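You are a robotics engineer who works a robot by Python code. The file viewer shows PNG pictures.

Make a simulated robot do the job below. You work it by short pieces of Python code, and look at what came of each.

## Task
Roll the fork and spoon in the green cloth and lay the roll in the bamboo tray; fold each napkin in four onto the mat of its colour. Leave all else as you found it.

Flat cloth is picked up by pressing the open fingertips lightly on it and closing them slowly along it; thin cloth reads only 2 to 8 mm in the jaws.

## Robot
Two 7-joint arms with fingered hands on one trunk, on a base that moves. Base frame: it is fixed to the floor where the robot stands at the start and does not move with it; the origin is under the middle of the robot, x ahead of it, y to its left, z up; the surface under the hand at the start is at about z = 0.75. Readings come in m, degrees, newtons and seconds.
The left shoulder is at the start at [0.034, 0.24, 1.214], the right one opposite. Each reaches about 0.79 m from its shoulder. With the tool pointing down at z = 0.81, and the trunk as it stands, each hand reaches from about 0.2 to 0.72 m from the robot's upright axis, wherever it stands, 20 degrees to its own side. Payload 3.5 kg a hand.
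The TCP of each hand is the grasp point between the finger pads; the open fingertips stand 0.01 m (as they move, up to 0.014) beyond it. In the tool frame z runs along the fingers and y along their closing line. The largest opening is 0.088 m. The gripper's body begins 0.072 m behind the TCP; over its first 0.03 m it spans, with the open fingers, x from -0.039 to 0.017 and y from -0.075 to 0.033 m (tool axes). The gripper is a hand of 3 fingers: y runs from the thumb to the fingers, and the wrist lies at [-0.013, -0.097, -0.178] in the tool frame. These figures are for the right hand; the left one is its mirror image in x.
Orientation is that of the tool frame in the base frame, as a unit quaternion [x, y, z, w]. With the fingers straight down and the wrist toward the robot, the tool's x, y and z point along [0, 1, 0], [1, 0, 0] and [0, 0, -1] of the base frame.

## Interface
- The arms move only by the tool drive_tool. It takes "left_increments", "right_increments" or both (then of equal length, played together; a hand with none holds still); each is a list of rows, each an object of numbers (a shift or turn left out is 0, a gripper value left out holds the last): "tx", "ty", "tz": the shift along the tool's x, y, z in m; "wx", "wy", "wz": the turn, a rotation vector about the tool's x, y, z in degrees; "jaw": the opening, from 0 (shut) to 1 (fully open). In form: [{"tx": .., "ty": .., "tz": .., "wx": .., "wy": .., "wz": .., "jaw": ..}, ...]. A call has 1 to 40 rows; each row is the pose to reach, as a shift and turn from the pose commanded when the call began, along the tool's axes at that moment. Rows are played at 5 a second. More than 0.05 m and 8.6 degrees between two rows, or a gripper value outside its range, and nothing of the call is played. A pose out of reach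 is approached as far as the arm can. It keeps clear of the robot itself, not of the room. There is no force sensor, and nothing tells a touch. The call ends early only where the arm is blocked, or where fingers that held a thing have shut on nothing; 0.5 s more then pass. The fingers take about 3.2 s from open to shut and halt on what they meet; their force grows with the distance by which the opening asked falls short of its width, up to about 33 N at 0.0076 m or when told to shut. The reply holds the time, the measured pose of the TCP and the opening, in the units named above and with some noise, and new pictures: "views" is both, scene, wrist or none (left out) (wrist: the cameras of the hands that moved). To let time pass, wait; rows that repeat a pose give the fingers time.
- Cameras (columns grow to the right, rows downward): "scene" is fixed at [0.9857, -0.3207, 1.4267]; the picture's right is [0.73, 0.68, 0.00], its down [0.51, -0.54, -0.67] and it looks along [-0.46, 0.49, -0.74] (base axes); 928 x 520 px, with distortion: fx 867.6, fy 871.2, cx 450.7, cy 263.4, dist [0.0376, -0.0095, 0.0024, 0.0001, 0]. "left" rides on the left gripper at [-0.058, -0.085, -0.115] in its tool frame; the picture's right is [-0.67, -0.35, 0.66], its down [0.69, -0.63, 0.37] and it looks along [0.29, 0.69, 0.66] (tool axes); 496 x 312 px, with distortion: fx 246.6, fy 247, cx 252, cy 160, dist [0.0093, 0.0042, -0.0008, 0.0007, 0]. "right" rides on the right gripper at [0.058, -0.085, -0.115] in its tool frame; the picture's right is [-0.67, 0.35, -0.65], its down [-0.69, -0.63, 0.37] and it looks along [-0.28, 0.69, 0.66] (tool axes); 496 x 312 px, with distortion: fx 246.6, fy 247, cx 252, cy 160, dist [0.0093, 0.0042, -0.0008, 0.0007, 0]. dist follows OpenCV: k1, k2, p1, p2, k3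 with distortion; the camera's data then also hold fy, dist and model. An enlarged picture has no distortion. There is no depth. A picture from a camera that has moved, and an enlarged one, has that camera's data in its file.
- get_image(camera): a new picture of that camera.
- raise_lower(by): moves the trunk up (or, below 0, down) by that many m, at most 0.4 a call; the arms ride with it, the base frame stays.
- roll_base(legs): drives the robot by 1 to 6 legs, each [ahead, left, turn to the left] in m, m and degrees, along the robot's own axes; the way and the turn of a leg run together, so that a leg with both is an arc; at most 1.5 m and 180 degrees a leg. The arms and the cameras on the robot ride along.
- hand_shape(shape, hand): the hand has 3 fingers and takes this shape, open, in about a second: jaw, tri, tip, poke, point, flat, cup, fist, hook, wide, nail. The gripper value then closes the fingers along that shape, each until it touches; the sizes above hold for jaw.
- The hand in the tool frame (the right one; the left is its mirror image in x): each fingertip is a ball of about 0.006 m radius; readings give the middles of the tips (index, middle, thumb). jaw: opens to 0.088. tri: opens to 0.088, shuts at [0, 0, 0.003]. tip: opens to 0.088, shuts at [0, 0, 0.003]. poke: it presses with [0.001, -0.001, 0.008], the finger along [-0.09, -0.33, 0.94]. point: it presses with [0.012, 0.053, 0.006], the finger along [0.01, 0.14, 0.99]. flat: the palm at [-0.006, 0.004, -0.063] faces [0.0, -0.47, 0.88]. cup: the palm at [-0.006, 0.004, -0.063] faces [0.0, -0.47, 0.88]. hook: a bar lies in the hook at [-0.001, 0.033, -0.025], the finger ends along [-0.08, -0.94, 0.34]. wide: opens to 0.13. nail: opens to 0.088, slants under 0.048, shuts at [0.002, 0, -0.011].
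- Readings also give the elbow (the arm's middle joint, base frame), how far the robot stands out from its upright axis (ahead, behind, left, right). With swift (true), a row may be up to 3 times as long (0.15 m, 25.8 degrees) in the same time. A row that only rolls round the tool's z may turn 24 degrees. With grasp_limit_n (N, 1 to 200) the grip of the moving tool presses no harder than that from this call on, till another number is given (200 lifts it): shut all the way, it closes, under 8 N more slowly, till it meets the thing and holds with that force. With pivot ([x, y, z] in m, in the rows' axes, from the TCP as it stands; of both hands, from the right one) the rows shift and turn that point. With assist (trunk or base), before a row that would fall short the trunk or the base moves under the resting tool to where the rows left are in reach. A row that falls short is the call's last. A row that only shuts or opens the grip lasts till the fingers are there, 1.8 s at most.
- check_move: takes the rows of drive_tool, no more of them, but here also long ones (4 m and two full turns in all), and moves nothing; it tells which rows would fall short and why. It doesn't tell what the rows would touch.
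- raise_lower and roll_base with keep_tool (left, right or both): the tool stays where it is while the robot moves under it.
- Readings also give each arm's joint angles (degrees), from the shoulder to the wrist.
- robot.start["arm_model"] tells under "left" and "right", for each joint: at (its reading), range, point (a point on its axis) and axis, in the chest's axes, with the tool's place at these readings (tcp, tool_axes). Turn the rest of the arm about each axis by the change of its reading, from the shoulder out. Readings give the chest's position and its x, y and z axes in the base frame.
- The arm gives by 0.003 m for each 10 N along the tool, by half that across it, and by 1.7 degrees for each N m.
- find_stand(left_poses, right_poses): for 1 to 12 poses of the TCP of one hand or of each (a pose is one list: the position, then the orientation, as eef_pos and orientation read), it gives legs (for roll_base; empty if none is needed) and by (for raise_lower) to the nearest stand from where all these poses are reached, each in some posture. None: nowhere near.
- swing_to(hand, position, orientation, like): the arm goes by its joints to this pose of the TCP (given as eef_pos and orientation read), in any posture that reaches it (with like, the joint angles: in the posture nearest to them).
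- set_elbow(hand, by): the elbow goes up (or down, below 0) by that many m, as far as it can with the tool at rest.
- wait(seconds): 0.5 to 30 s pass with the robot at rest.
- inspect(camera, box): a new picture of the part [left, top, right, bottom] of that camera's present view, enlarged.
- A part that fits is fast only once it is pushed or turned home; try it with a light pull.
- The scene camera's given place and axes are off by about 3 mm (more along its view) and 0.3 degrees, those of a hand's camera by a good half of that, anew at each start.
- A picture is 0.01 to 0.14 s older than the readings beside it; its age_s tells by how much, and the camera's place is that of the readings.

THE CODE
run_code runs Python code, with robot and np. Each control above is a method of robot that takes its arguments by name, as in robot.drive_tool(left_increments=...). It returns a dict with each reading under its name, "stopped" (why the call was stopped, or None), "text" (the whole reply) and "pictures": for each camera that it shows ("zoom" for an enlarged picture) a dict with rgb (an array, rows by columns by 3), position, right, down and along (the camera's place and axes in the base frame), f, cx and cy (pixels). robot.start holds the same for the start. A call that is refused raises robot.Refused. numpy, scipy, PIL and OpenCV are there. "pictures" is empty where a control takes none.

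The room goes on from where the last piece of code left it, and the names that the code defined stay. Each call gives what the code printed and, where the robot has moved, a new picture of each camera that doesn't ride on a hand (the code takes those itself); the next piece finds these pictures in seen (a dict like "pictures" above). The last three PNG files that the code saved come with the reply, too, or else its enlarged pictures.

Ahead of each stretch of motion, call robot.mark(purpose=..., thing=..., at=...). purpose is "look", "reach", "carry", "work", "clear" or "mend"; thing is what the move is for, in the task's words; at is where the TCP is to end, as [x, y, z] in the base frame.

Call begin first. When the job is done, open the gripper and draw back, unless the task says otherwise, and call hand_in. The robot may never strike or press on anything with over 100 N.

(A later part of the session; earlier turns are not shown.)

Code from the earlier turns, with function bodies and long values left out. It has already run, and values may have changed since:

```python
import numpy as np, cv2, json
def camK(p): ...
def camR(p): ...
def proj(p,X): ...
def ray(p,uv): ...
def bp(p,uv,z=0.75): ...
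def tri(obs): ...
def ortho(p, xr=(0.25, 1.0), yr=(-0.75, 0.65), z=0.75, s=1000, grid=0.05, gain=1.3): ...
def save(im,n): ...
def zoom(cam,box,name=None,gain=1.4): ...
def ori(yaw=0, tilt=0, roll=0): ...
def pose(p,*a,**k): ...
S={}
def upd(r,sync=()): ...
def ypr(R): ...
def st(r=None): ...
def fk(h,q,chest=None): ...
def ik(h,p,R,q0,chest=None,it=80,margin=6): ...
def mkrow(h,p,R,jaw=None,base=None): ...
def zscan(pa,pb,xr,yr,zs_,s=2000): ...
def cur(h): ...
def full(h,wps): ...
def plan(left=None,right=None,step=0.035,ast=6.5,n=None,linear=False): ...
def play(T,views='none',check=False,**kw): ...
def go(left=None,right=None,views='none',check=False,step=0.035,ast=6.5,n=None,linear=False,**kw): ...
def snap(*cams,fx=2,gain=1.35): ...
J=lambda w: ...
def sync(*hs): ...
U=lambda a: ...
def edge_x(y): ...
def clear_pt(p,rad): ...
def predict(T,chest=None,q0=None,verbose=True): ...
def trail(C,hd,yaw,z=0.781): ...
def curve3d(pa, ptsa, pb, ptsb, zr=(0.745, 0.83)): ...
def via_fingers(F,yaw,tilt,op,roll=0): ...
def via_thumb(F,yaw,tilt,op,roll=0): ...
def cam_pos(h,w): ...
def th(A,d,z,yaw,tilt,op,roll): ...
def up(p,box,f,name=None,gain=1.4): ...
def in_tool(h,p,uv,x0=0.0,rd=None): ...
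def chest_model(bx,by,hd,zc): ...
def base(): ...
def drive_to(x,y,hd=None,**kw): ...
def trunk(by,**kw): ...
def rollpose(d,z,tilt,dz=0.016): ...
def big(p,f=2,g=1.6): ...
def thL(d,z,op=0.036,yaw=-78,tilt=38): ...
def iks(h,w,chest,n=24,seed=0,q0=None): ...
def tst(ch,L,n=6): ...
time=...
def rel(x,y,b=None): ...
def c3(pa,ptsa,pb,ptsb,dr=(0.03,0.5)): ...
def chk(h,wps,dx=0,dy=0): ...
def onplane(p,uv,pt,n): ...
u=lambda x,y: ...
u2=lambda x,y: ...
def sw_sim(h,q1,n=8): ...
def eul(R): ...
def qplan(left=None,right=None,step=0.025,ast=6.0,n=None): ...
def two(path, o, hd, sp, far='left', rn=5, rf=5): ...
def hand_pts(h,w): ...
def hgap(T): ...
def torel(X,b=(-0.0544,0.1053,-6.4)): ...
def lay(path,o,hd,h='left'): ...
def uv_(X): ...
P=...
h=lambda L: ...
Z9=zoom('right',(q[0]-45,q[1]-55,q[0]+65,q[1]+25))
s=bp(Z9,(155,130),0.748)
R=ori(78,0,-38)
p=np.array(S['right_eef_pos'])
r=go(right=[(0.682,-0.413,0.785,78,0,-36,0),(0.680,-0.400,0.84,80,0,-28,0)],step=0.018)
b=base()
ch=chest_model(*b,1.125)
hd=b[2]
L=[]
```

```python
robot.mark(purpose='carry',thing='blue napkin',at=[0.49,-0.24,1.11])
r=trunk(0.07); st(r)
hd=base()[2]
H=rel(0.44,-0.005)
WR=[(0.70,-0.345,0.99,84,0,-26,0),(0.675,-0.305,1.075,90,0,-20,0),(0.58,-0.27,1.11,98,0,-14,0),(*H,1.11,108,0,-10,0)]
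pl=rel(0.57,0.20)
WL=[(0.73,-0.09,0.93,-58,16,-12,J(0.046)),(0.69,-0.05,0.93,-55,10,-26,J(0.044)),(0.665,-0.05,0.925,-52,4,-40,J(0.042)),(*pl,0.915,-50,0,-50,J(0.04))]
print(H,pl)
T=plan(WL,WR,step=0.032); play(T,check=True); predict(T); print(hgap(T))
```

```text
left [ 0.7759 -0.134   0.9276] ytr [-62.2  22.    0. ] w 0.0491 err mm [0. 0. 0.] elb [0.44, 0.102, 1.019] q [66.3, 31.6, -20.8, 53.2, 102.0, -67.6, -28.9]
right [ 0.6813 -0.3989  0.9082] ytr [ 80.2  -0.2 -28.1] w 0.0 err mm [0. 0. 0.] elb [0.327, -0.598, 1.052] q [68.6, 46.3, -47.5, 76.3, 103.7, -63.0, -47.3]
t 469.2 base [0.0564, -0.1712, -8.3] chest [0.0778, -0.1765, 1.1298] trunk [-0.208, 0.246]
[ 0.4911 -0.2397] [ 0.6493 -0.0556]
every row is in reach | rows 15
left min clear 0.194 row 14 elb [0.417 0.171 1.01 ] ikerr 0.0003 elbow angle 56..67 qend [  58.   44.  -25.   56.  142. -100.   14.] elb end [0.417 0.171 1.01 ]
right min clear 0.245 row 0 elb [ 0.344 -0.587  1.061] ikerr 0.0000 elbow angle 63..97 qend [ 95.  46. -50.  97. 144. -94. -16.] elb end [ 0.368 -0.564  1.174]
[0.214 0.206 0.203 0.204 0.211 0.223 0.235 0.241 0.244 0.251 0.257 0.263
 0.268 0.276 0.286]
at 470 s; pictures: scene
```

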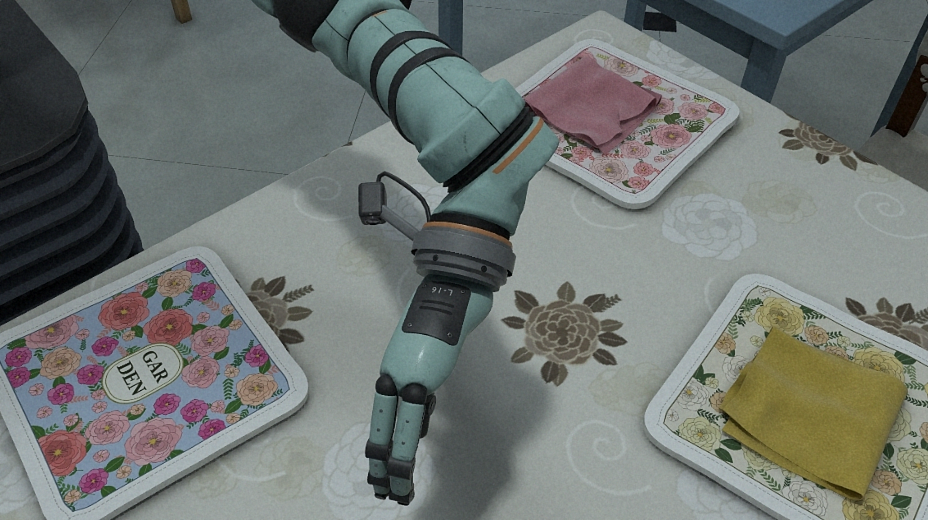

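```python
r=play(T); st(r); time.sleep(3)
P84=snap('right','left','scene')
```

```text
left [ 0.6474 -0.0562  0.9164] ytr [-50.    0.3 -50. ] w 0.0392 err mm [-1.9 -0.6  1.4] elb [0.411, 0.176, 1.009] q [57.4, 44.4, -25.0, 58.3, 141.9, -99.2, 15.4]
right [ 0.4912 -0.2386  1.1129] ytr [107.9   0.2  -9.7] w 0.0 err mm [0.1 1.1 2.9] elb [0.364, -0.563, 1.178] q [95.8, 46.4, -49.5, 96.9, 144.9, -94.6, -15.5]
t 473.8 base [0.0565, -0.1712, -8.3] chest [0.0776, -0.1755, 1.1287] trunk [-0.208, 0.246]
at 478 s; pictures: scene, right.png, left.png
```

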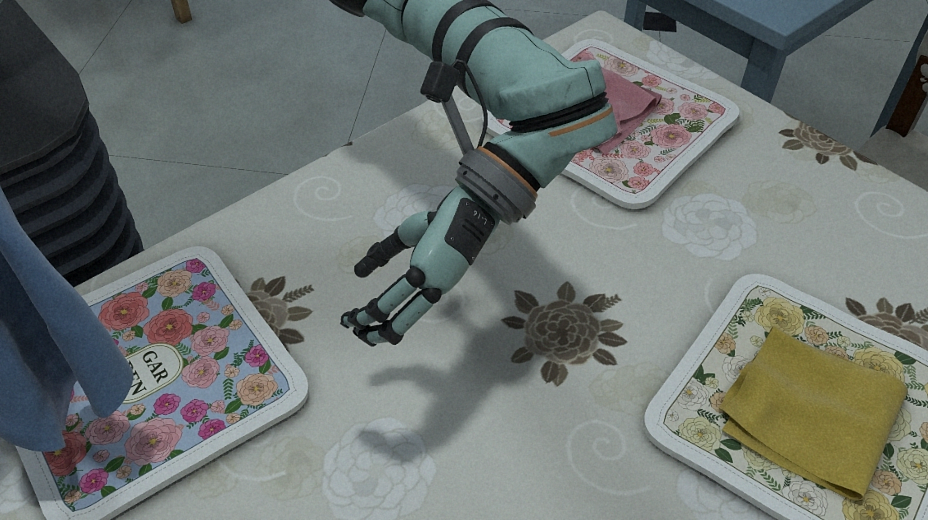

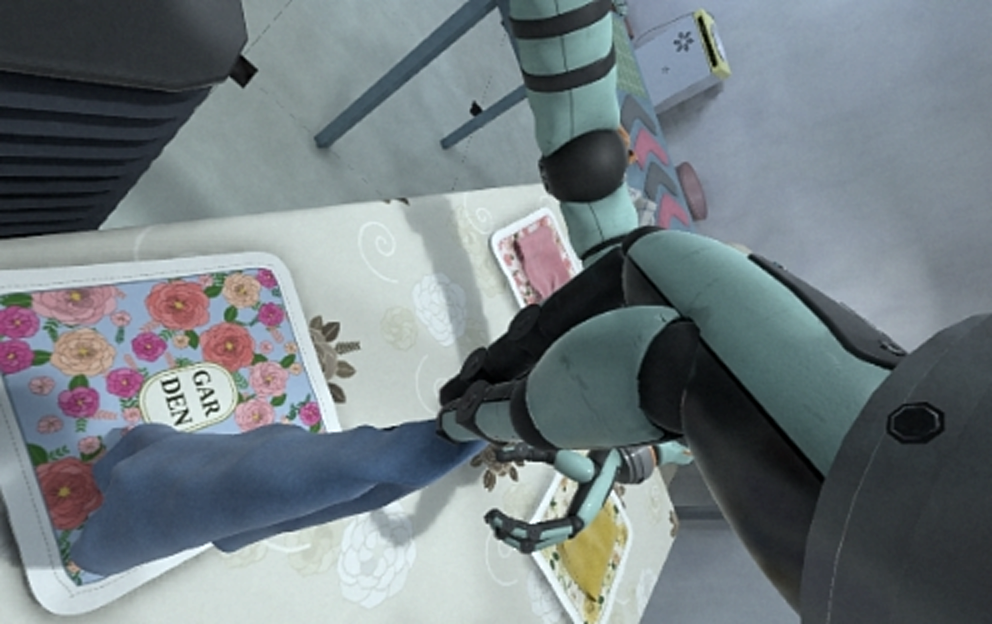

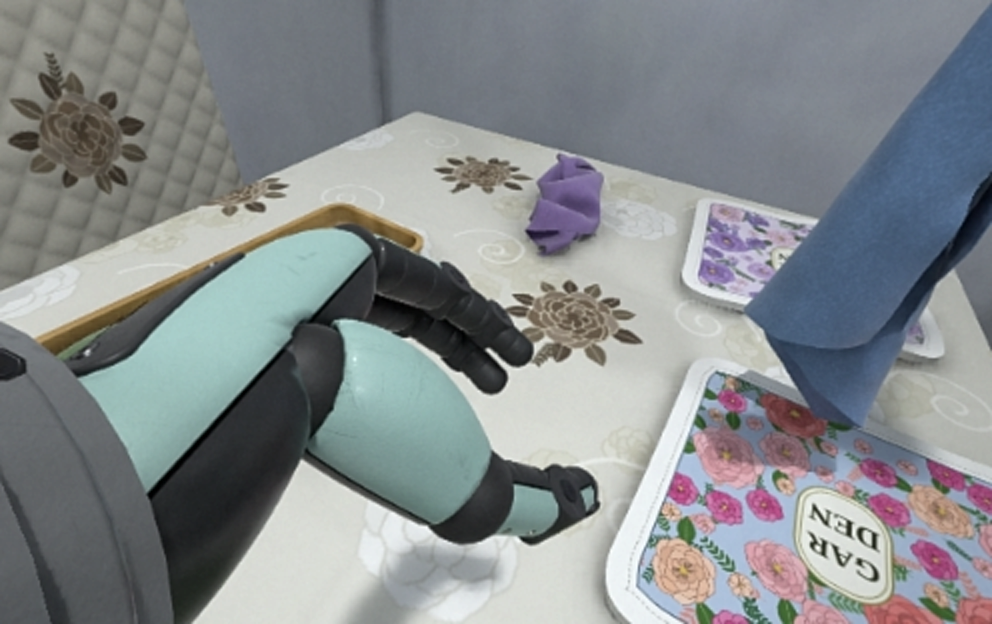

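```python
def z2(cam,box,name,g=1.7):
    Z=zoom(cam,box); f=2 if Z['rgb'].shape[1]<600 else 1
    save(np.clip(cv2.resize(Z['rgb'],None,fx=f,fy=f,interpolation=cv2.INTER_CUBIC)*g,0,255).astype(np.uint8),name); return Z
A1=z2('scene',(0,230,200,460),'z1.png',2.0)
A2=z2('left',(350,50,496,225),'z2.png')
A3=z2('right',(25,195,245,305),'z3.png')
print(A1['rgb'].shape)
```

```text
(518, 928, 3)
at 478 s; pictures: z1.png, z2.png, z3.png
```

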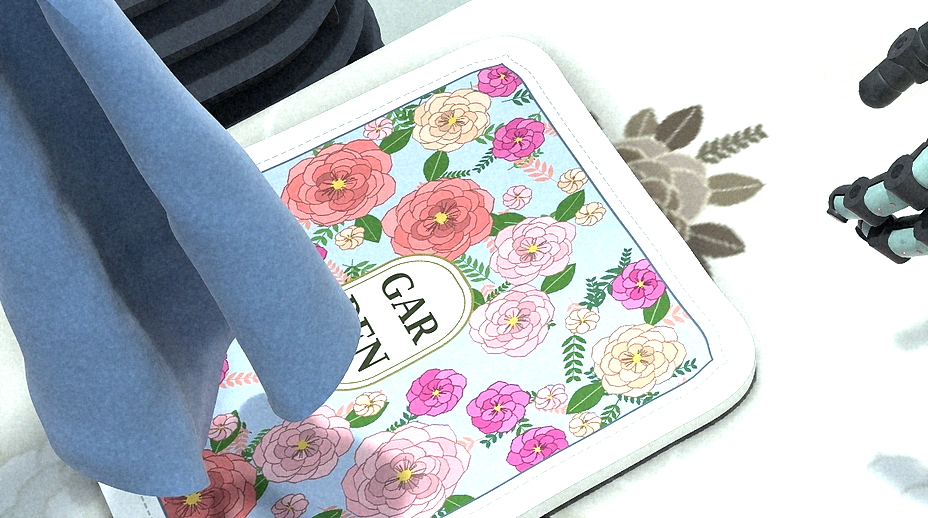

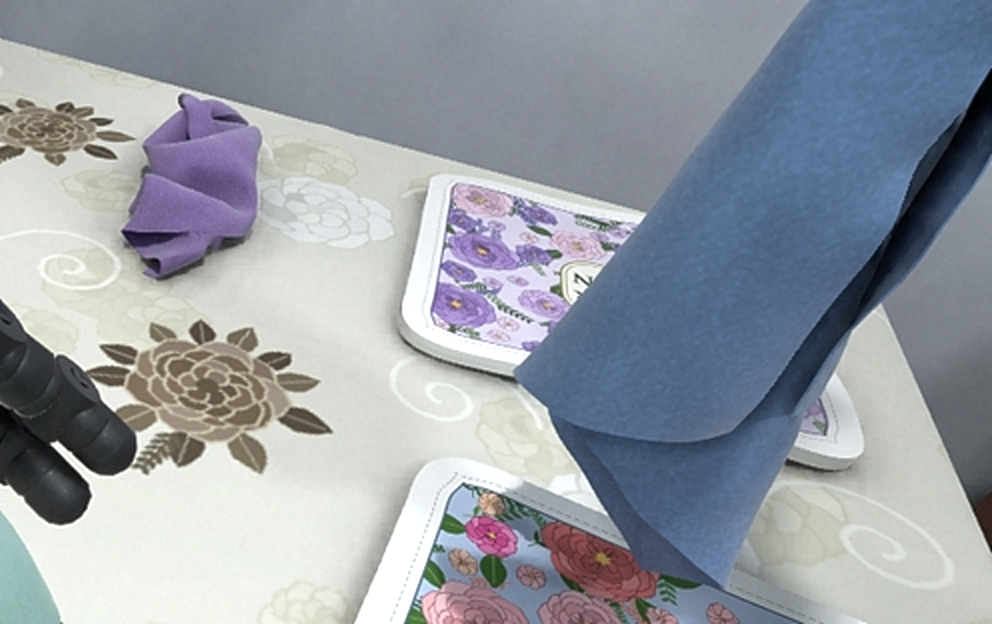

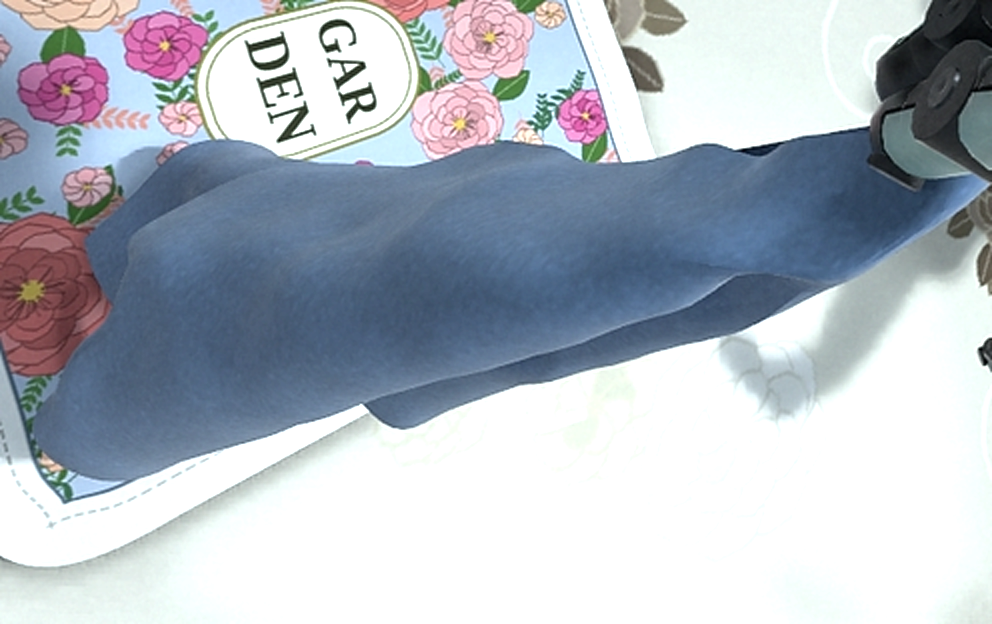

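```python
G=np.array(S['right_eef_pos'])
X,e=tri([(A1,(300,420)),(A2,(256.5,188.5)),(A3,(200,214))]); print(X.round(4),e,np.linalg.norm(X-G))
sil=[(75,0),(150,90),(220,145),(320,255),(352,300),(360,340),(340,380),(310,418),(285,416),(262,385),(232,335),(195,270),(165,215),(100,110),(45,10)]
Y=c3(A2,h([(513,377),(550,410),(600,432),(660,442),(720,436),(755,412),(790,365),(850,290),(910,190),(960,115)]),A1,sil[:8],dr=(0.15,0.5))
print(np.linalg.norm(Y-G,axis=1).round(3))
Y=c3(A2,h([(513,377),(560,320),(640,215),(720,110),(805,0)]),A1,sil[7:],dr=(0.15,0.5))
print(np.linalg.norm(Y-G,axis=1).round(3))
print(tri([(A1,(208,485)),(A2,(364,295))]))
B1=z2('scene',(40,330,150,425),'z1.png',2.0)
B2=z2('left',(365,125,465,190),'z2.png',2.0)
B3=z2('scene',(0,180,120,340),'z3.png',2.2)
```

```text
[ 0.5539 -0.239   0.8564] [8.21004365168083, 4.181087859998291, 0.9209835122864078] 0.2640830949339621
[256. 188.] [ 0.5567 -0.2359  0.8565] 10.6
[275. 205.] [ 0.5466 -0.2177  0.8596] 0.1
[300. 216.] [ 0.5351 -0.2044  0.8656] 0.2
[330. 221.] [ 0.5205 -0.2008  0.8703] 0.2
[360. 218.] [ 0.508  -0.2005  0.878 ] 0.3
[378. 206.] [ 0.5035 -0.2022  0.8877] 0.9
[395. 182.] [ 0.5022 -0.2052  0.903 ] 0.6
[425. 145.] [ 0.4996 -0.2093  0.9259] 0.9
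[455.  95.] [ 0.4992 -0.2162  0.9515] 0.7
[480.  58.] [ 0.4977 -0.2216  0.9691] 0.7
[0.265 0.26  0.253 0.247 0.239 0.228 0.213 0.189 0.163 0.145]
[256. 188.] [ 0.5567 -0.2359  0.8565] 10.6
[280. 160.] [ 0.5498 -0.2432  0.8782] 0.6
[320. 108.] [ 0.5437 -0.2431  0.9194] 0.7
[360.  55.] [ 0.5389 -0.2423  0.9537] 0.5
[402.   0.] [ 0.5343 -0.2423  0.9836] 0.7
[0.265 0.242 0.201 0.166 0.136]
(array([ 0.4511, -0.2641,  0.756 ]), [45.906220337635624, 25.686828530473488])
at 478 s; pictures: z1.png, z2.png, z3.png
```

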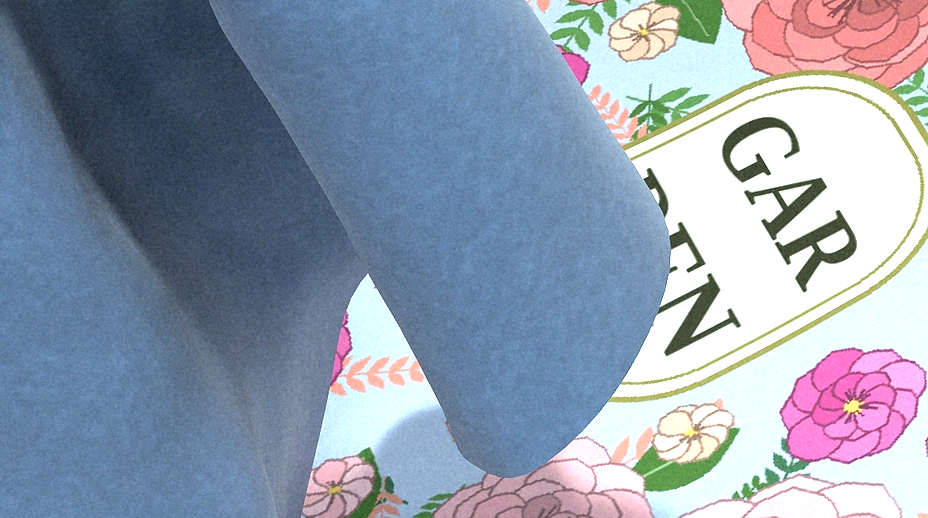

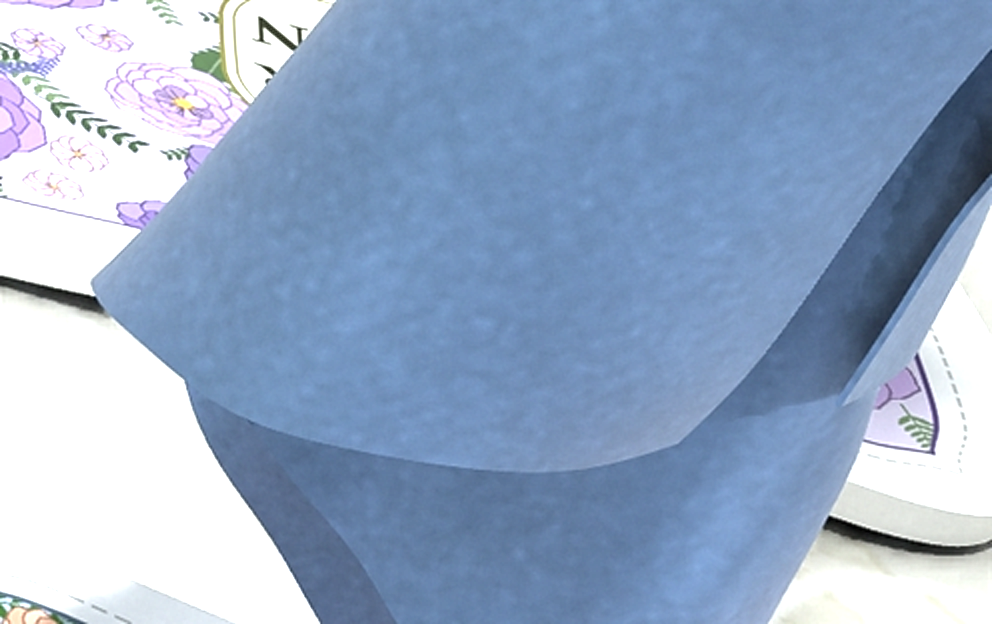

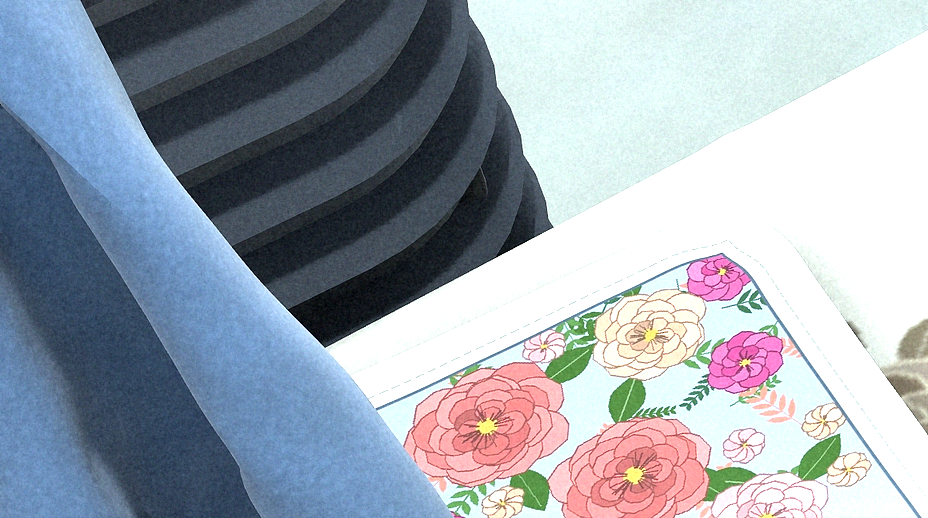

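```python
for uv in[(680,442),(843,402),(990,180),(95,288)]:
    v=ray(B2,np.array(uv)/2)[0]; o=np.array(B2['position']); print(uv)
    for d in np.arange(0.27,0.37,0.015):
        X=o+d*v; print('   ',X.round(3),round(np.linalg.norm(X-G),3),proj(P['scene'],X).round(),(2*proj(A3,X)).round())
B4=z2('left',(380,150,470,225),'z1.png',1.7)
B5=z2('left',(410,0,496,150),'z2.png',2.0)
B6=z2('scene',(0,380,130,480),'z3.png',1.6)
```

```text
(680, 442)
    [ 0.524 -0.166  0.902] 0.225 [153. 305.] [641. 175.]
    [ 0.518 -0.178  0.895] 0.228 [138. 315.] [588. 182.]
    [ 0.512 -0.189  0.888] 0.231 [123. 326.] [533. 189.]
    [ 0.506 -0.201  0.88 ] 0.236 [109. 336.] [476. 197.]
    [ 0.5   -0.213  0.873] 0.241 [ 94. 346.] [418. 205.]
    [ 0.494 -0.224  0.866] 0.248 [ 79. 357.] [357. 213.]
    [ 0.488 -0.236  0.858] 0.254 [ 65. 367.] [294. 221.]
(843, 402)
    [ 0.515 -0.166  0.911] 0.216 [143. 292.] [641. 146.]
    [ 0.509 -0.178  0.904] 0.218 [128. 302.] [587. 151.]
    [ 0.502 -0.19   0.897] 0.222 [112. 312.] [531. 157.]
    [ 0.496 -0.201  0.89 ] 0.226 [ 97. 321.] [473. 162.]
    [ 0.489 -0.213  0.883] 0.231 [ 82. 331.] [413. 168.]
    [ 0.483 -0.225  0.876] 0.237 [ 67. 341.] [350. 174.]
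    [ 0.476 -0.236  0.869] 0.244 [ 52. 350.] [284. 180.]
(990, 180)
    [ 0.512 -0.175  0.93 ] 0.194 [124. 280.] [651. 147.]
    [ 0.506 -0.187  0.924] 0.196 [107. 289.] [594. 152.]
    [ 0.499 -0.199  0.919] 0.198 [ 90. 299.] [535. 158.]
    [ 0.492 -0.212  0.913] 0.202 [ 74. 308.] [472. 164.]
    [ 0.486 -0.224  0.907] 0.206 [ 57. 317.] [407. 170.]
    [ 0.479 -0.236  0.901] 0.212 [ 40. 327.] [338. 177.]
    [ 0.472 -0.248  0.896] 0.218 [ 23. 336.] [266. 184.]
(95, 288)
    [ 0.572 -0.179  0.894] 0.241 [178. 356.] [666. 336.]
    [ 0.569 -0.192  0.886] 0.244 [164. 370.] [615. 355.]
    [ 0.565 -0.204  0.878] 0.249 [150. 383.] [563. 374.]
    [ 0.562 -0.216  0.87 ] 0.254 [136. 397.] [509. 395.]
    [ 0.559 -0.229  0.863] 0.26 [122. 410.] [453. 415.]
    [ 0.556 -0.241  0.855] 0.266 [108. 424.] [395. 437.]
    [ 0.552 -0.253  0.847] 0.273 [ 94. 437.] [335. 459.]
at 478 s; pictures: z1.png, z2.png, z3.png
```

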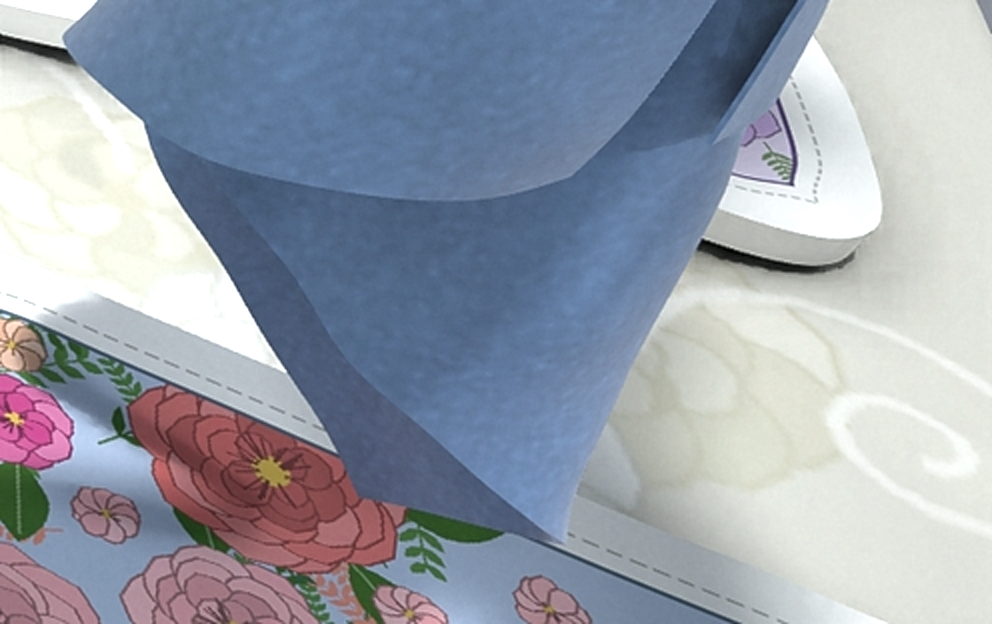

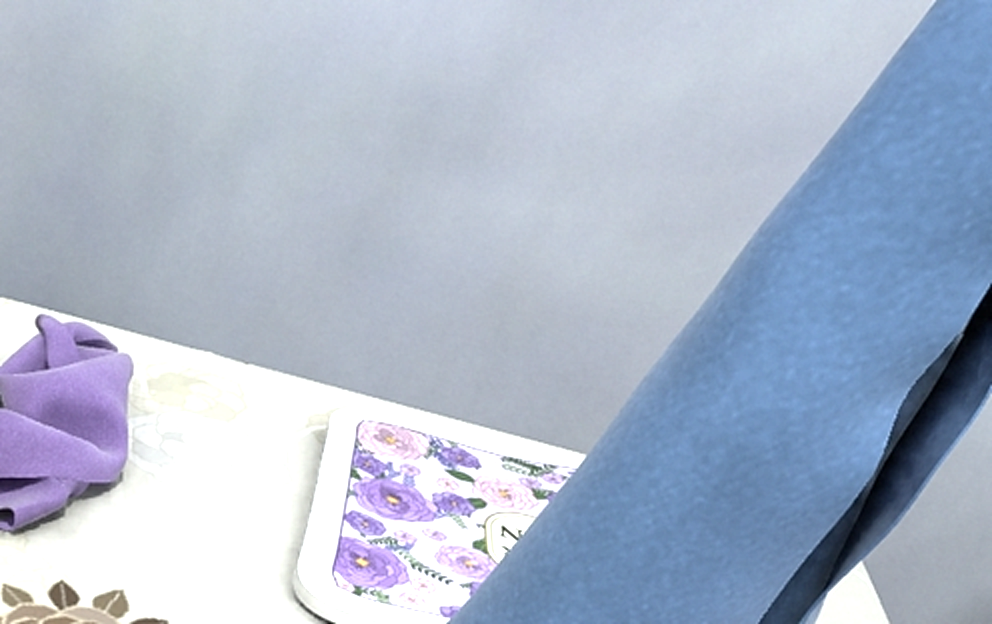

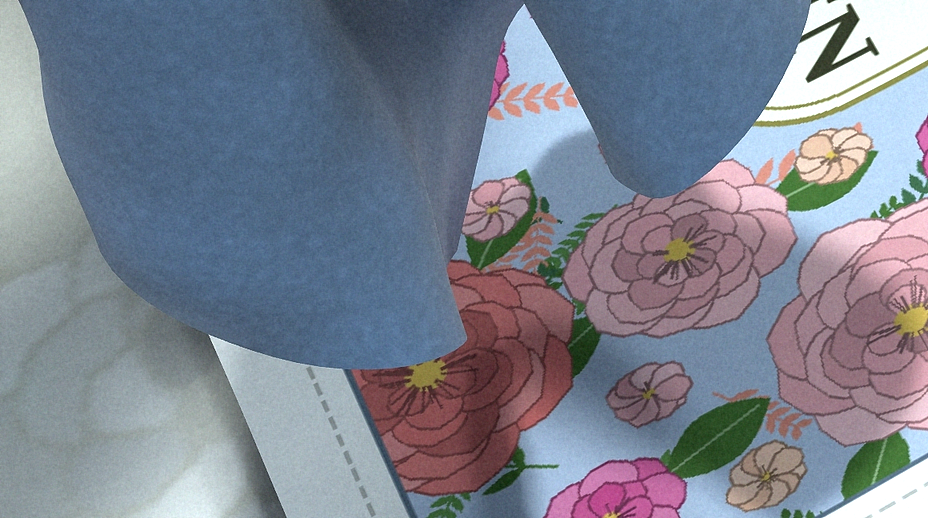

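```python
WR=[(0.497,-0.225,1.115,80,6,10,0),(0.505,-0.205,1.118,52,12,32,0),(0.51,-0.19,1.12,30,15,50,0)]
T=plan(right=WR,step=0.03,ast=6); play(T,check=True); predict(T)
print(np.round([cam_pos('right',w) for w in WR],3))
TT={'right':T['right'],'left':np.tile(cur('left'),(len(T['right']),1))}; print(hgap(TT))
```

```text
every row is in reach | rows 18
right min clear 0.361 row 12 elb [ 0.343 -0.6    1.177] ikerr 0.0003 elbow angle 95..118 qend [ 97.  62. -70. 118.  91. -29.  83.] elb end [ 0.321 -0.621  1.196]
[[ 0.442 -0.313  1.229]
 [ 0.44  -0.29   1.229]
 [ 0.429 -0.273  1.222]]
[0.282 0.278 0.275 0.272 0.269 0.266 0.264 0.262 0.261 0.259 0.258 0.257
 0.257 0.254 0.252 0.249 0.246 0.243]
at 478 s; pictures: scene
```

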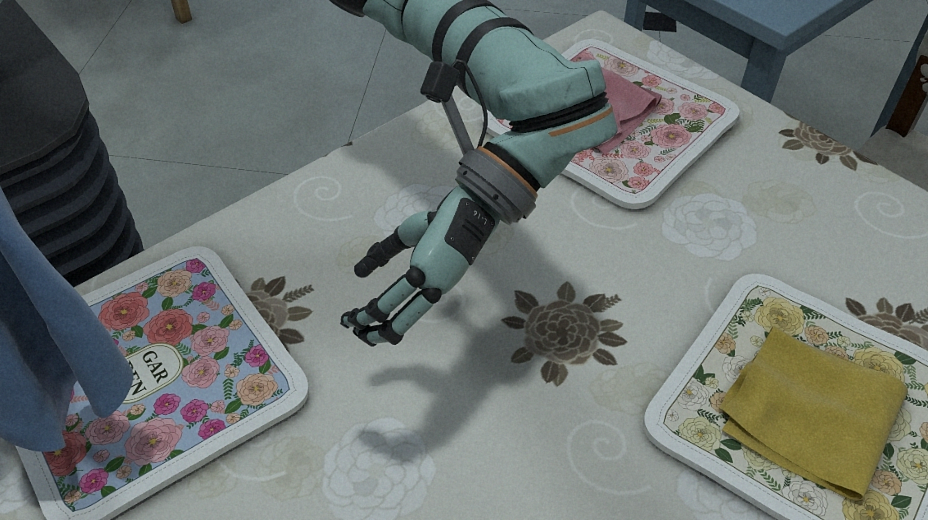

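```python
robot.mark(purpose='carry',thing='blue napkin',at=[0.51,-0.19,1.12])
WR=[(0.497,-0.225,1.115,82,6,10,0),(0.505,-0.205,1.118,57,13,32,0),(0.51,-0.19,1.12,38,18,50,0)]
r=go(right=WR,step=0.03,ast=6.5); st(r); time.sleep(3)
P85=snap('right','left','scene')
```

```text
left [ 0.6475 -0.0559  0.9168] ytr [-50.1   0.4 -50.1] w 0.0392 err mm [-1.8 -0.3  1.8] elb [0.411, 0.175, 1.01] q [57.4, 44.2, -25.0, 57.6, 141.9, -99.4, 15.1]
right [ 0.5105 -0.19    1.1228] ytr [37.7 18.1 50.1] w 0.0 err mm [0.5 0.  2.8] elb [0.319, -0.621, 1.186] q [94.1, 60.9, -67.3, 114.4, 105.8, -28.1, 63.6]
t 481.9 base [0.0565, -0.1712, -8.3] chest [0.0767, -0.1756, 1.1305] trunk [-0.208, 0.246]
at 484 s; pictures: scene, right.png, left.png
```

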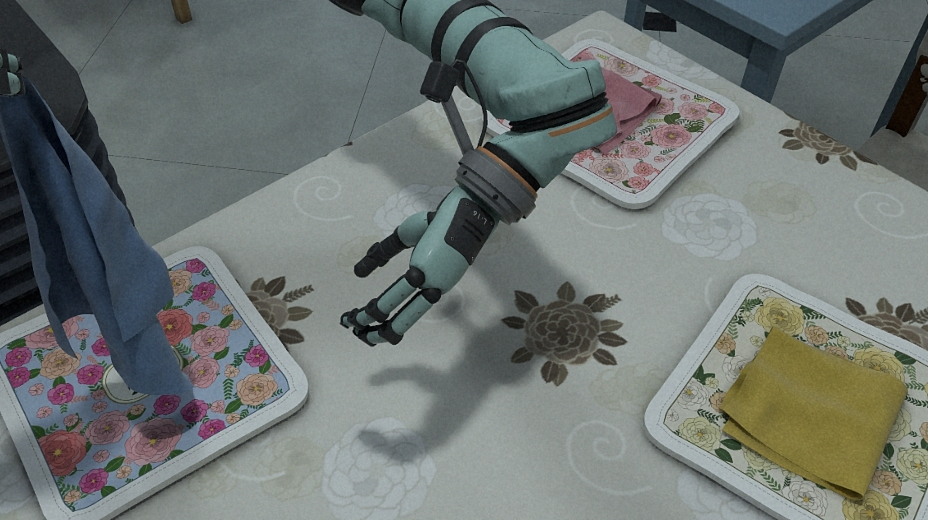

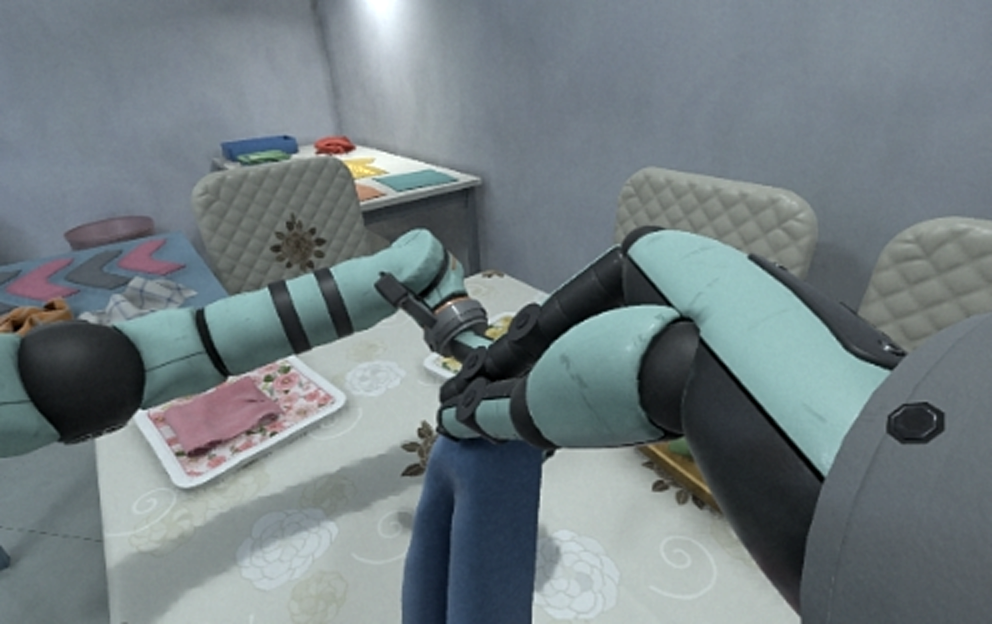

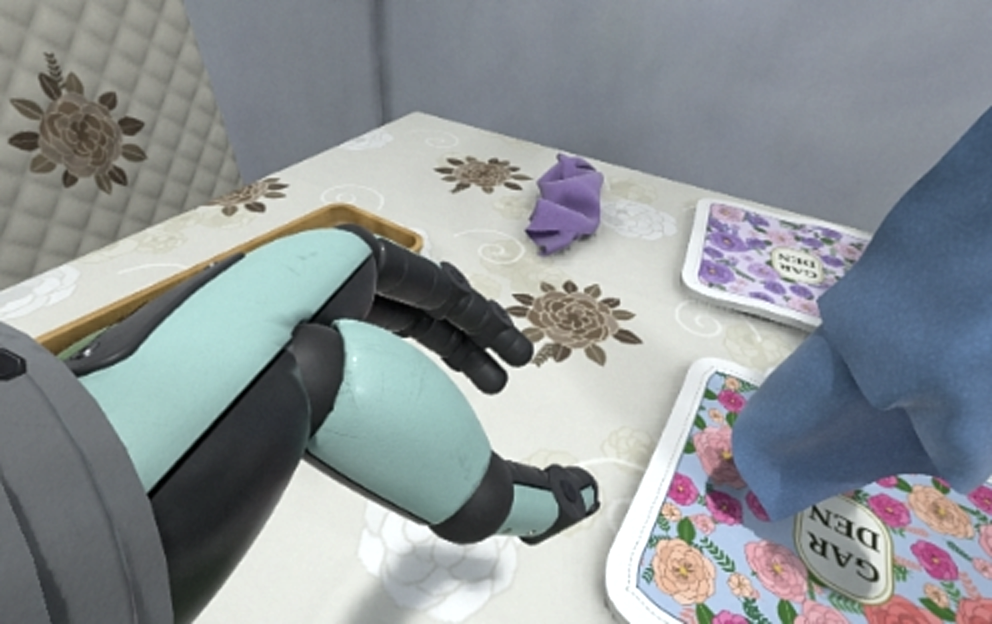

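```python
A1=z2('scene',(0,60,220,260),'z1.png',1.9)
A2=z2('scene',(20,230,220,410),'z2.png',1.9)
A3=z2('left',(360,90,496,270),'z3.png',1.8)
```

```text
at 484 s; pictures: z1.png, z2.png, z3.png
```

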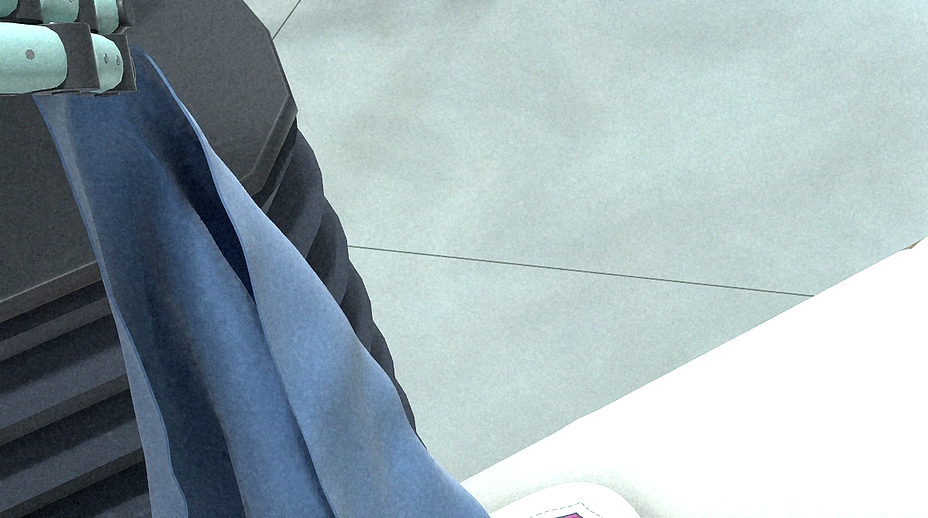

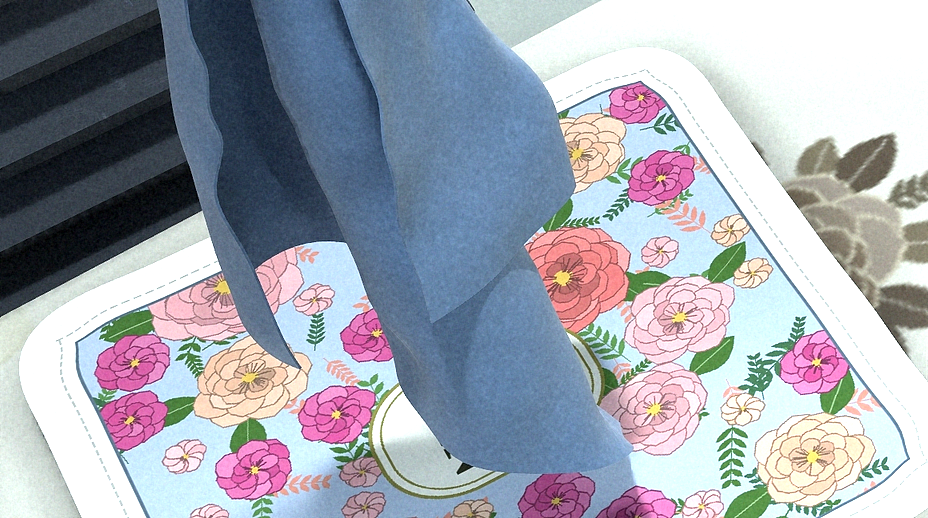

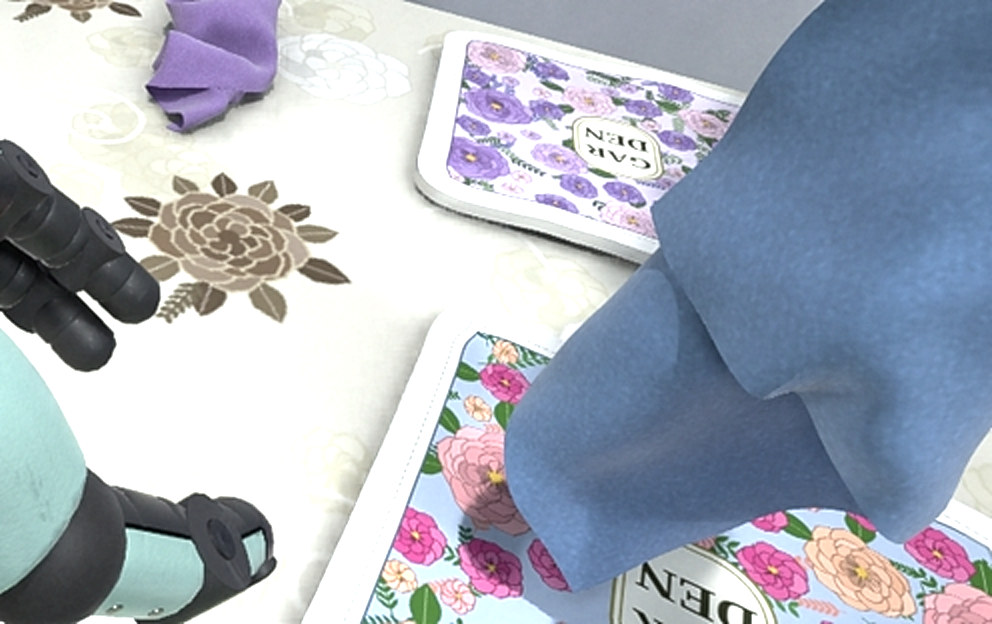

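```python
G=np.array(S['right_eef_pos'])
XC,e=tri([(A2,(432,322)),(A3,(326,104))]); print('C',XC.round(4),e,np.linalg.norm(XC-G))
XA,e=tri([(A2,(632,450)),(A3,(287,296))]); print('A?',XA.round(4),e,np.linalg.norm(XA-G))
def onsph(p,uv,c,Rr):
    v=ray(p,uv)[0]; o=np.array(p['position']); b_=v@(o-c); d=b_*b_-((o-c)@(o-c)-Rr*Rr); return o+(-b_+np.sqrt(max(d,0)))*v
for L_ in(0.235,0.25,0.265): print(L_,onsph(A2,(303,372),G,L_).round(3),onsph(A2,(245,335),G,L_+0.003).round(3))
ch=(np.array(S['chest position']),np.array(S['chest axes']).T)
for pos in[(0.51,-0.19,1.12),(0.47,-0.17,1.10),(0.47,-0.22,1.06)]:
  for yw,tl,rl in[(60,18,50),(75,18,50),(90,18,45),(75,18,35),(90,18,30),(90,30,45)]:
    o=iks('right',(*pos,yw,tl,rl),ch,3); y=ori(yw,tl,rl).apply([0,1,0])
    print(pos,yw,tl,rl,'psi %.0f'%np.degrees(np.arctan2(y[1],y[0])),[(round(a[0]),a[1].astype(int).tolist(),a[2].tolist()) for a in o[:1]])
```

```text
C [ 0.5368 -0.2004  0.8982] [5.771816735191381, 3.01201381056924] 0.2263905973730815
A? [ 0.5119 -0.1566  0.7709] [7.454742827220575, 3.689256049604055] 0.3534711898195147
0.235 [ 0.519 -0.231  0.892] [ 0.495 -0.235  0.89 ]
0.25 [ 0.505 -0.228  0.876] [ 0.482 -0.232  0.875]
0.265 [ 0.492 -0.226  0.861] [ 0.469 -0.23   0.861]
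(0.51, -0.19, 1.12) 60 18 50 psi 46 [(28, [77, 42, -40, 95, 136, -67, 36], [0.359, -0.57, 1.085])]
(0.51, -0.19, 1.12) 75 18 50 psi 61 [(14, [80, 33, -37, 80, 150, -88, 29], [0.38, -0.527, 1.082])]
(0.51, -0.19, 1.12) 90 18 45 psi 77 [(6, [84, 22, -29, 66, 158, -114, 29], [0.396, -0.471, 1.084])]
(0.51, -0.19, 1.12) 75 18 35 psi 64 [(22, [82, 36, -38, 86, 142, -85, 23], [0.378, -0.537, 1.097])]
(0.51, -0.19, 1.12) 90 18 30 psi 81 [(12, [86, 29, -36, 74, 152, -102, 15], [0.393, -0.499, 1.104])]
(0.51, -0.19, 1.12) 90 30 45 psi 68 [(10, [78, 29, -33, 77, 154, -93, 19], [0.381, -0.512, 1.063])]
(0.47, -0.17, 1.1) 60 18 50 psi 46 [(36, [75, 44, -44, 106, 128, -58, 40], [0.351, -0.581, 1.078])]
(0.47, -0.17, 1.1) 75 18 50 psi 61 [(20, [76, 34, -40, 92, 144, -79, 31], [0.37, -0.539, 1.063])]
(0.47, -0.17, 1.1) 90 18 45 psi 77 [(8, [81, 27, -39, 80, 156, -98, 24], [0.387, -0.499, 1.074])]
(0.47, -0.17, 1.1) 75 18 35 psi 64 [(28, [79, 37, -41, 98, 136, -76, 27], [0.37, -0.548, 1.084])]
(0.47, -0.17, 1.1) 90 18 30 psi 81 [(18, [81, 30, -38, 87, 146, -93, 17], [0.385, -0.512, 1.083])]
(0.47, -0.17, 1.1) 90 30 45 psi 68 [(17, [73, 30, -35, 89, 147, -84, 20], [0.369, -0.524, 1.04])]
(0.47, -0.22, 1.06) 60 18 50 psi 46 [(32, [65, 48, -39, 107, 132, -63, 33], [0.318, -0.609, 1.044])]
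(0.47, -0.22, 1.06) 75 18 50 psi 61 [(17, [68, 39, -37, 94, 147, -84, 26], [0.343, -0.57, 1.035])]
(0.47, -0.22, 1.06) 90 18 45 psi 77 [(7, [73, 32, -37, 83, 157, -102, 21], [0.367, -0.533, 1.046])]
(0.47, -0.22, 1.06) 75 18 35 psi 64 [(26, [70, 42, -37, 100, 138, -80, 22], [0.343, -0.58, 1.051])]
(0.47, -0.22, 1.06) 90 18 30 psi 81 [(16, [73, 35, -36, 91, 148, -97, 14], [0.363, -0.546, 1.051])]
(0.47, -0.22, 1.06) 90 30 45 psi 68 [(13, [65, 34, -32, 91, 151, -89, 17], [0.344, -0.553, 1.013])]
at 484 s; pictures: none, as the robot has not moved
```

```python
robot.mark(purpose='carry',thing='blue napkin',at=[0.48,-0.17,1.12])
T=plan(right=[(0.48,-0.17,1.12,78,18,48,0)],step=0.03,ast=4.5); r=play(T,check=True)
if 'every row is in reach' in r['text']:
    r=play(T); st(r); time.sleep(3)
    P86=snap('left','scene')
    A2=z2('scene',(20,200,220,380),'z2.png',1.9)
    A3=z2('left',(380,80,496,250),'z3.png',1.8)
```

```text
every row is in reach | rows 9
left [ 0.6475 -0.0556  0.9169] ytr [-50.1   0.5 -50. ] w 0.0392 err mm [-1.8 -0.   1.9] elb [0.411, 0.176, 1.01] q [57.4, 44.4, -25.0, 58.0, 142.0, -99.3, 15.3]
right [ 0.4799 -0.1691  1.1235] ytr [78.4 18.4 48.2] w 0.0 err mm [-0.1  0.9  3.5] elb [0.377, -0.536, 1.103] q [83.7, 36.2, -44.7, 86.9, 152.9, -79.4, 24.9]
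t 486.5 base [0.0565, -0.1712, -8.3] chest [0.0772, -0.1756, 1.1296] trunk [-0.208, 0.246]
at 487 s; pictures: scene, left.png, z2.png, z3.png
```

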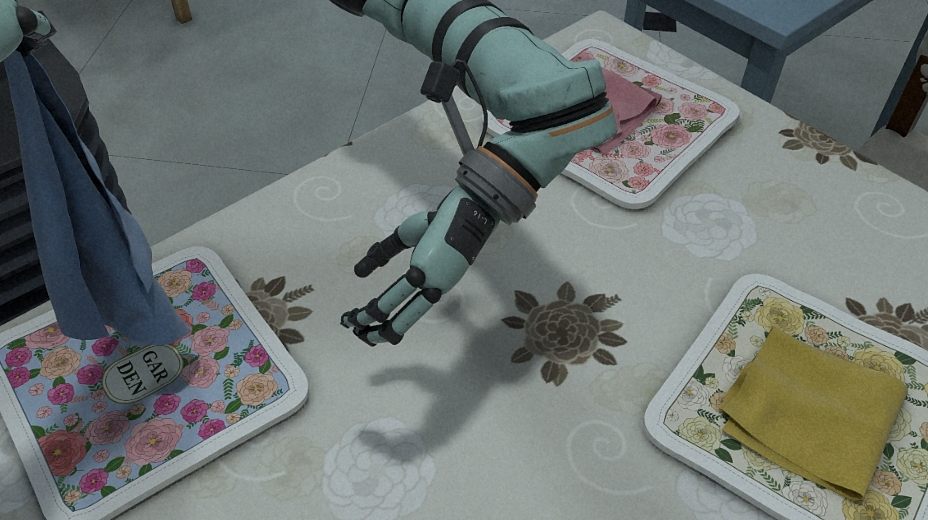

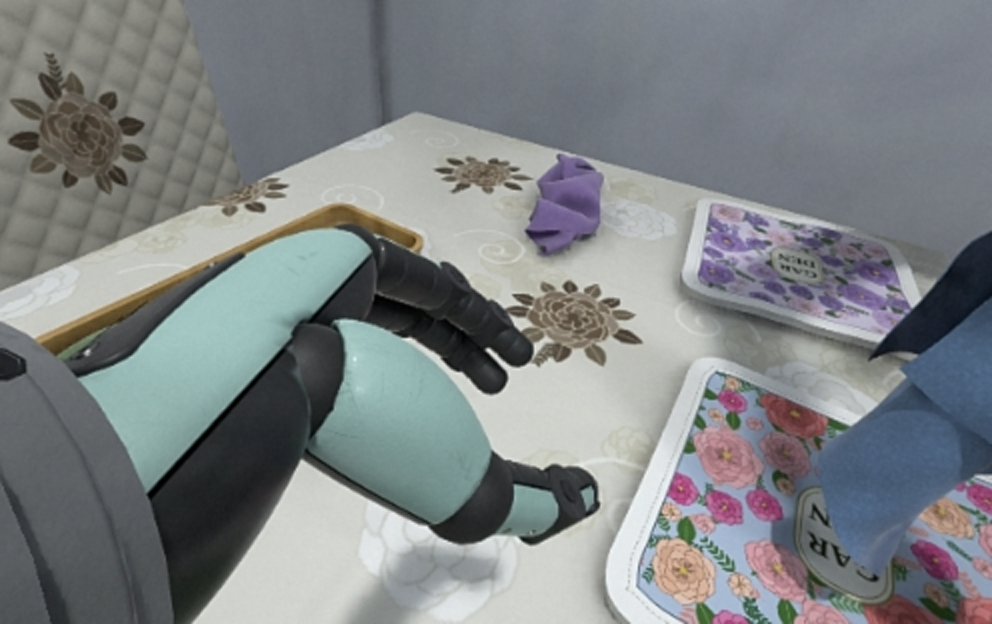

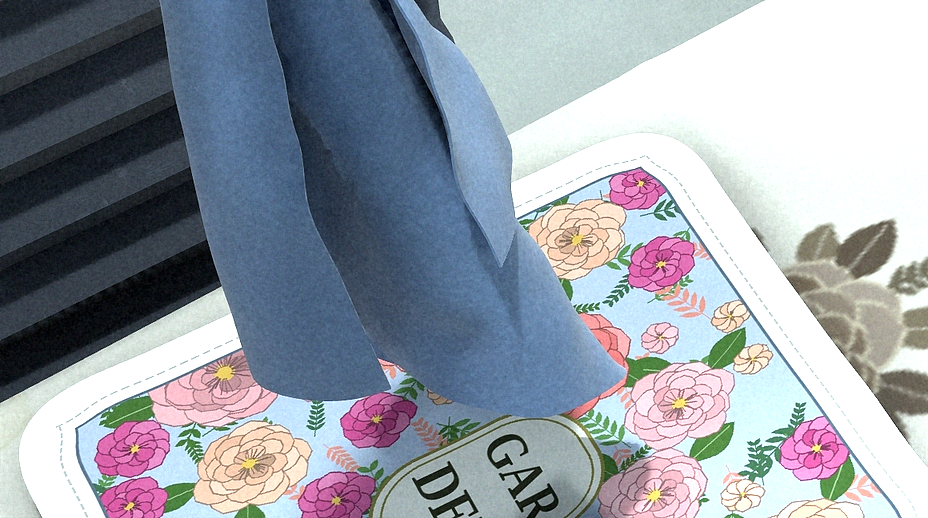

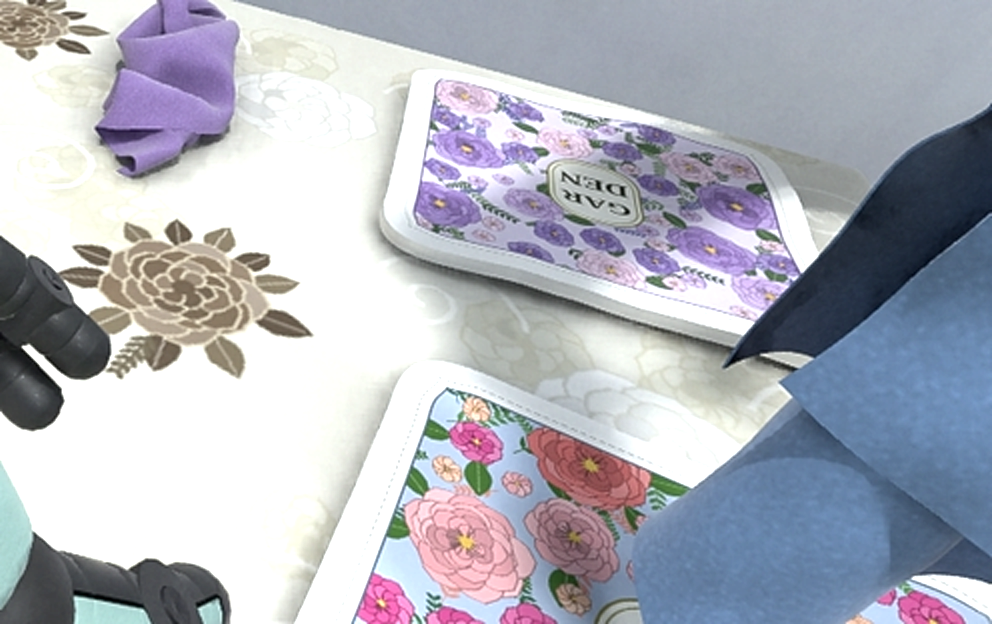

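```python
G=np.array(S['right_eef_pos'])
XB,e=tri([(A2,(391,388)),(A3,(362,184))]); print('B',XB.round(4),e,np.linalg.norm(XB-G))
XC,e=tri([(A2,(501,266)),(A3,(390,191))]); print('C',XC.round(4),e,np.linalg.norm(XC-G))
print('up edge'); E1=c3(A2,[(378,358),(350,295),(325,245),(307,205),(302,160),(292,120)],A3,h([(724,368),(760,315),(810,265),(860,205),(900,155),(940,133),(990,105)]),dr=(0.5,0.9))
print('low edge'); E2=c3(A2,[(375,392),(350,398),(320,401),(290,397),(260,385)],A3,h([(724,368),(745,355),(770,349),(800,351),(830,360),(900,390)]),dr=(0.5,0.9))
B2=z2('left',(420,120,496,210),'z1.png',2.2)
B3=z2('left',(330,90,470,180),'z2.png',1.3)
```

```text
B [ 0.5006 -0.1985  0.8723] [5.638850893970726, 3.2873243145699726] 0.25377515006909696
C [ 0.5089 -0.1606  0.8983] [6.022037659970922, 4.301585980820448] 0.22724140303824342
up edge
[378 358] [ 0.5025 -0.199   0.8898] 0.1
[350 295] [ 0.5008 -0.1981  0.9143] 0.2
[325 245] [ 0.5004 -0.1982  0.9344] 0.1
[307 205] [ 0.4979 -0.1974  0.9473] 0.1
[302 160] [ 0.4951 -0.193   0.9586] 0.2
[292 120] [ 0.4907 -0.19    0.9678] 35.2
low edge
[375 392] [ 0.4977 -0.2024  0.8736] 0.0
[350 398] [ 0.4934 -0.2079  0.8723] 0.3
[320 401] [ 0.4872 -0.2139  0.8712] 0.3
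[290 397] [ 0.4791 -0.2186  0.8702] 0.3
[260 385] [ 0.4677 -0.2218  0.8684] 0.3
at 487 s; pictures: z1.png, z2.png
```

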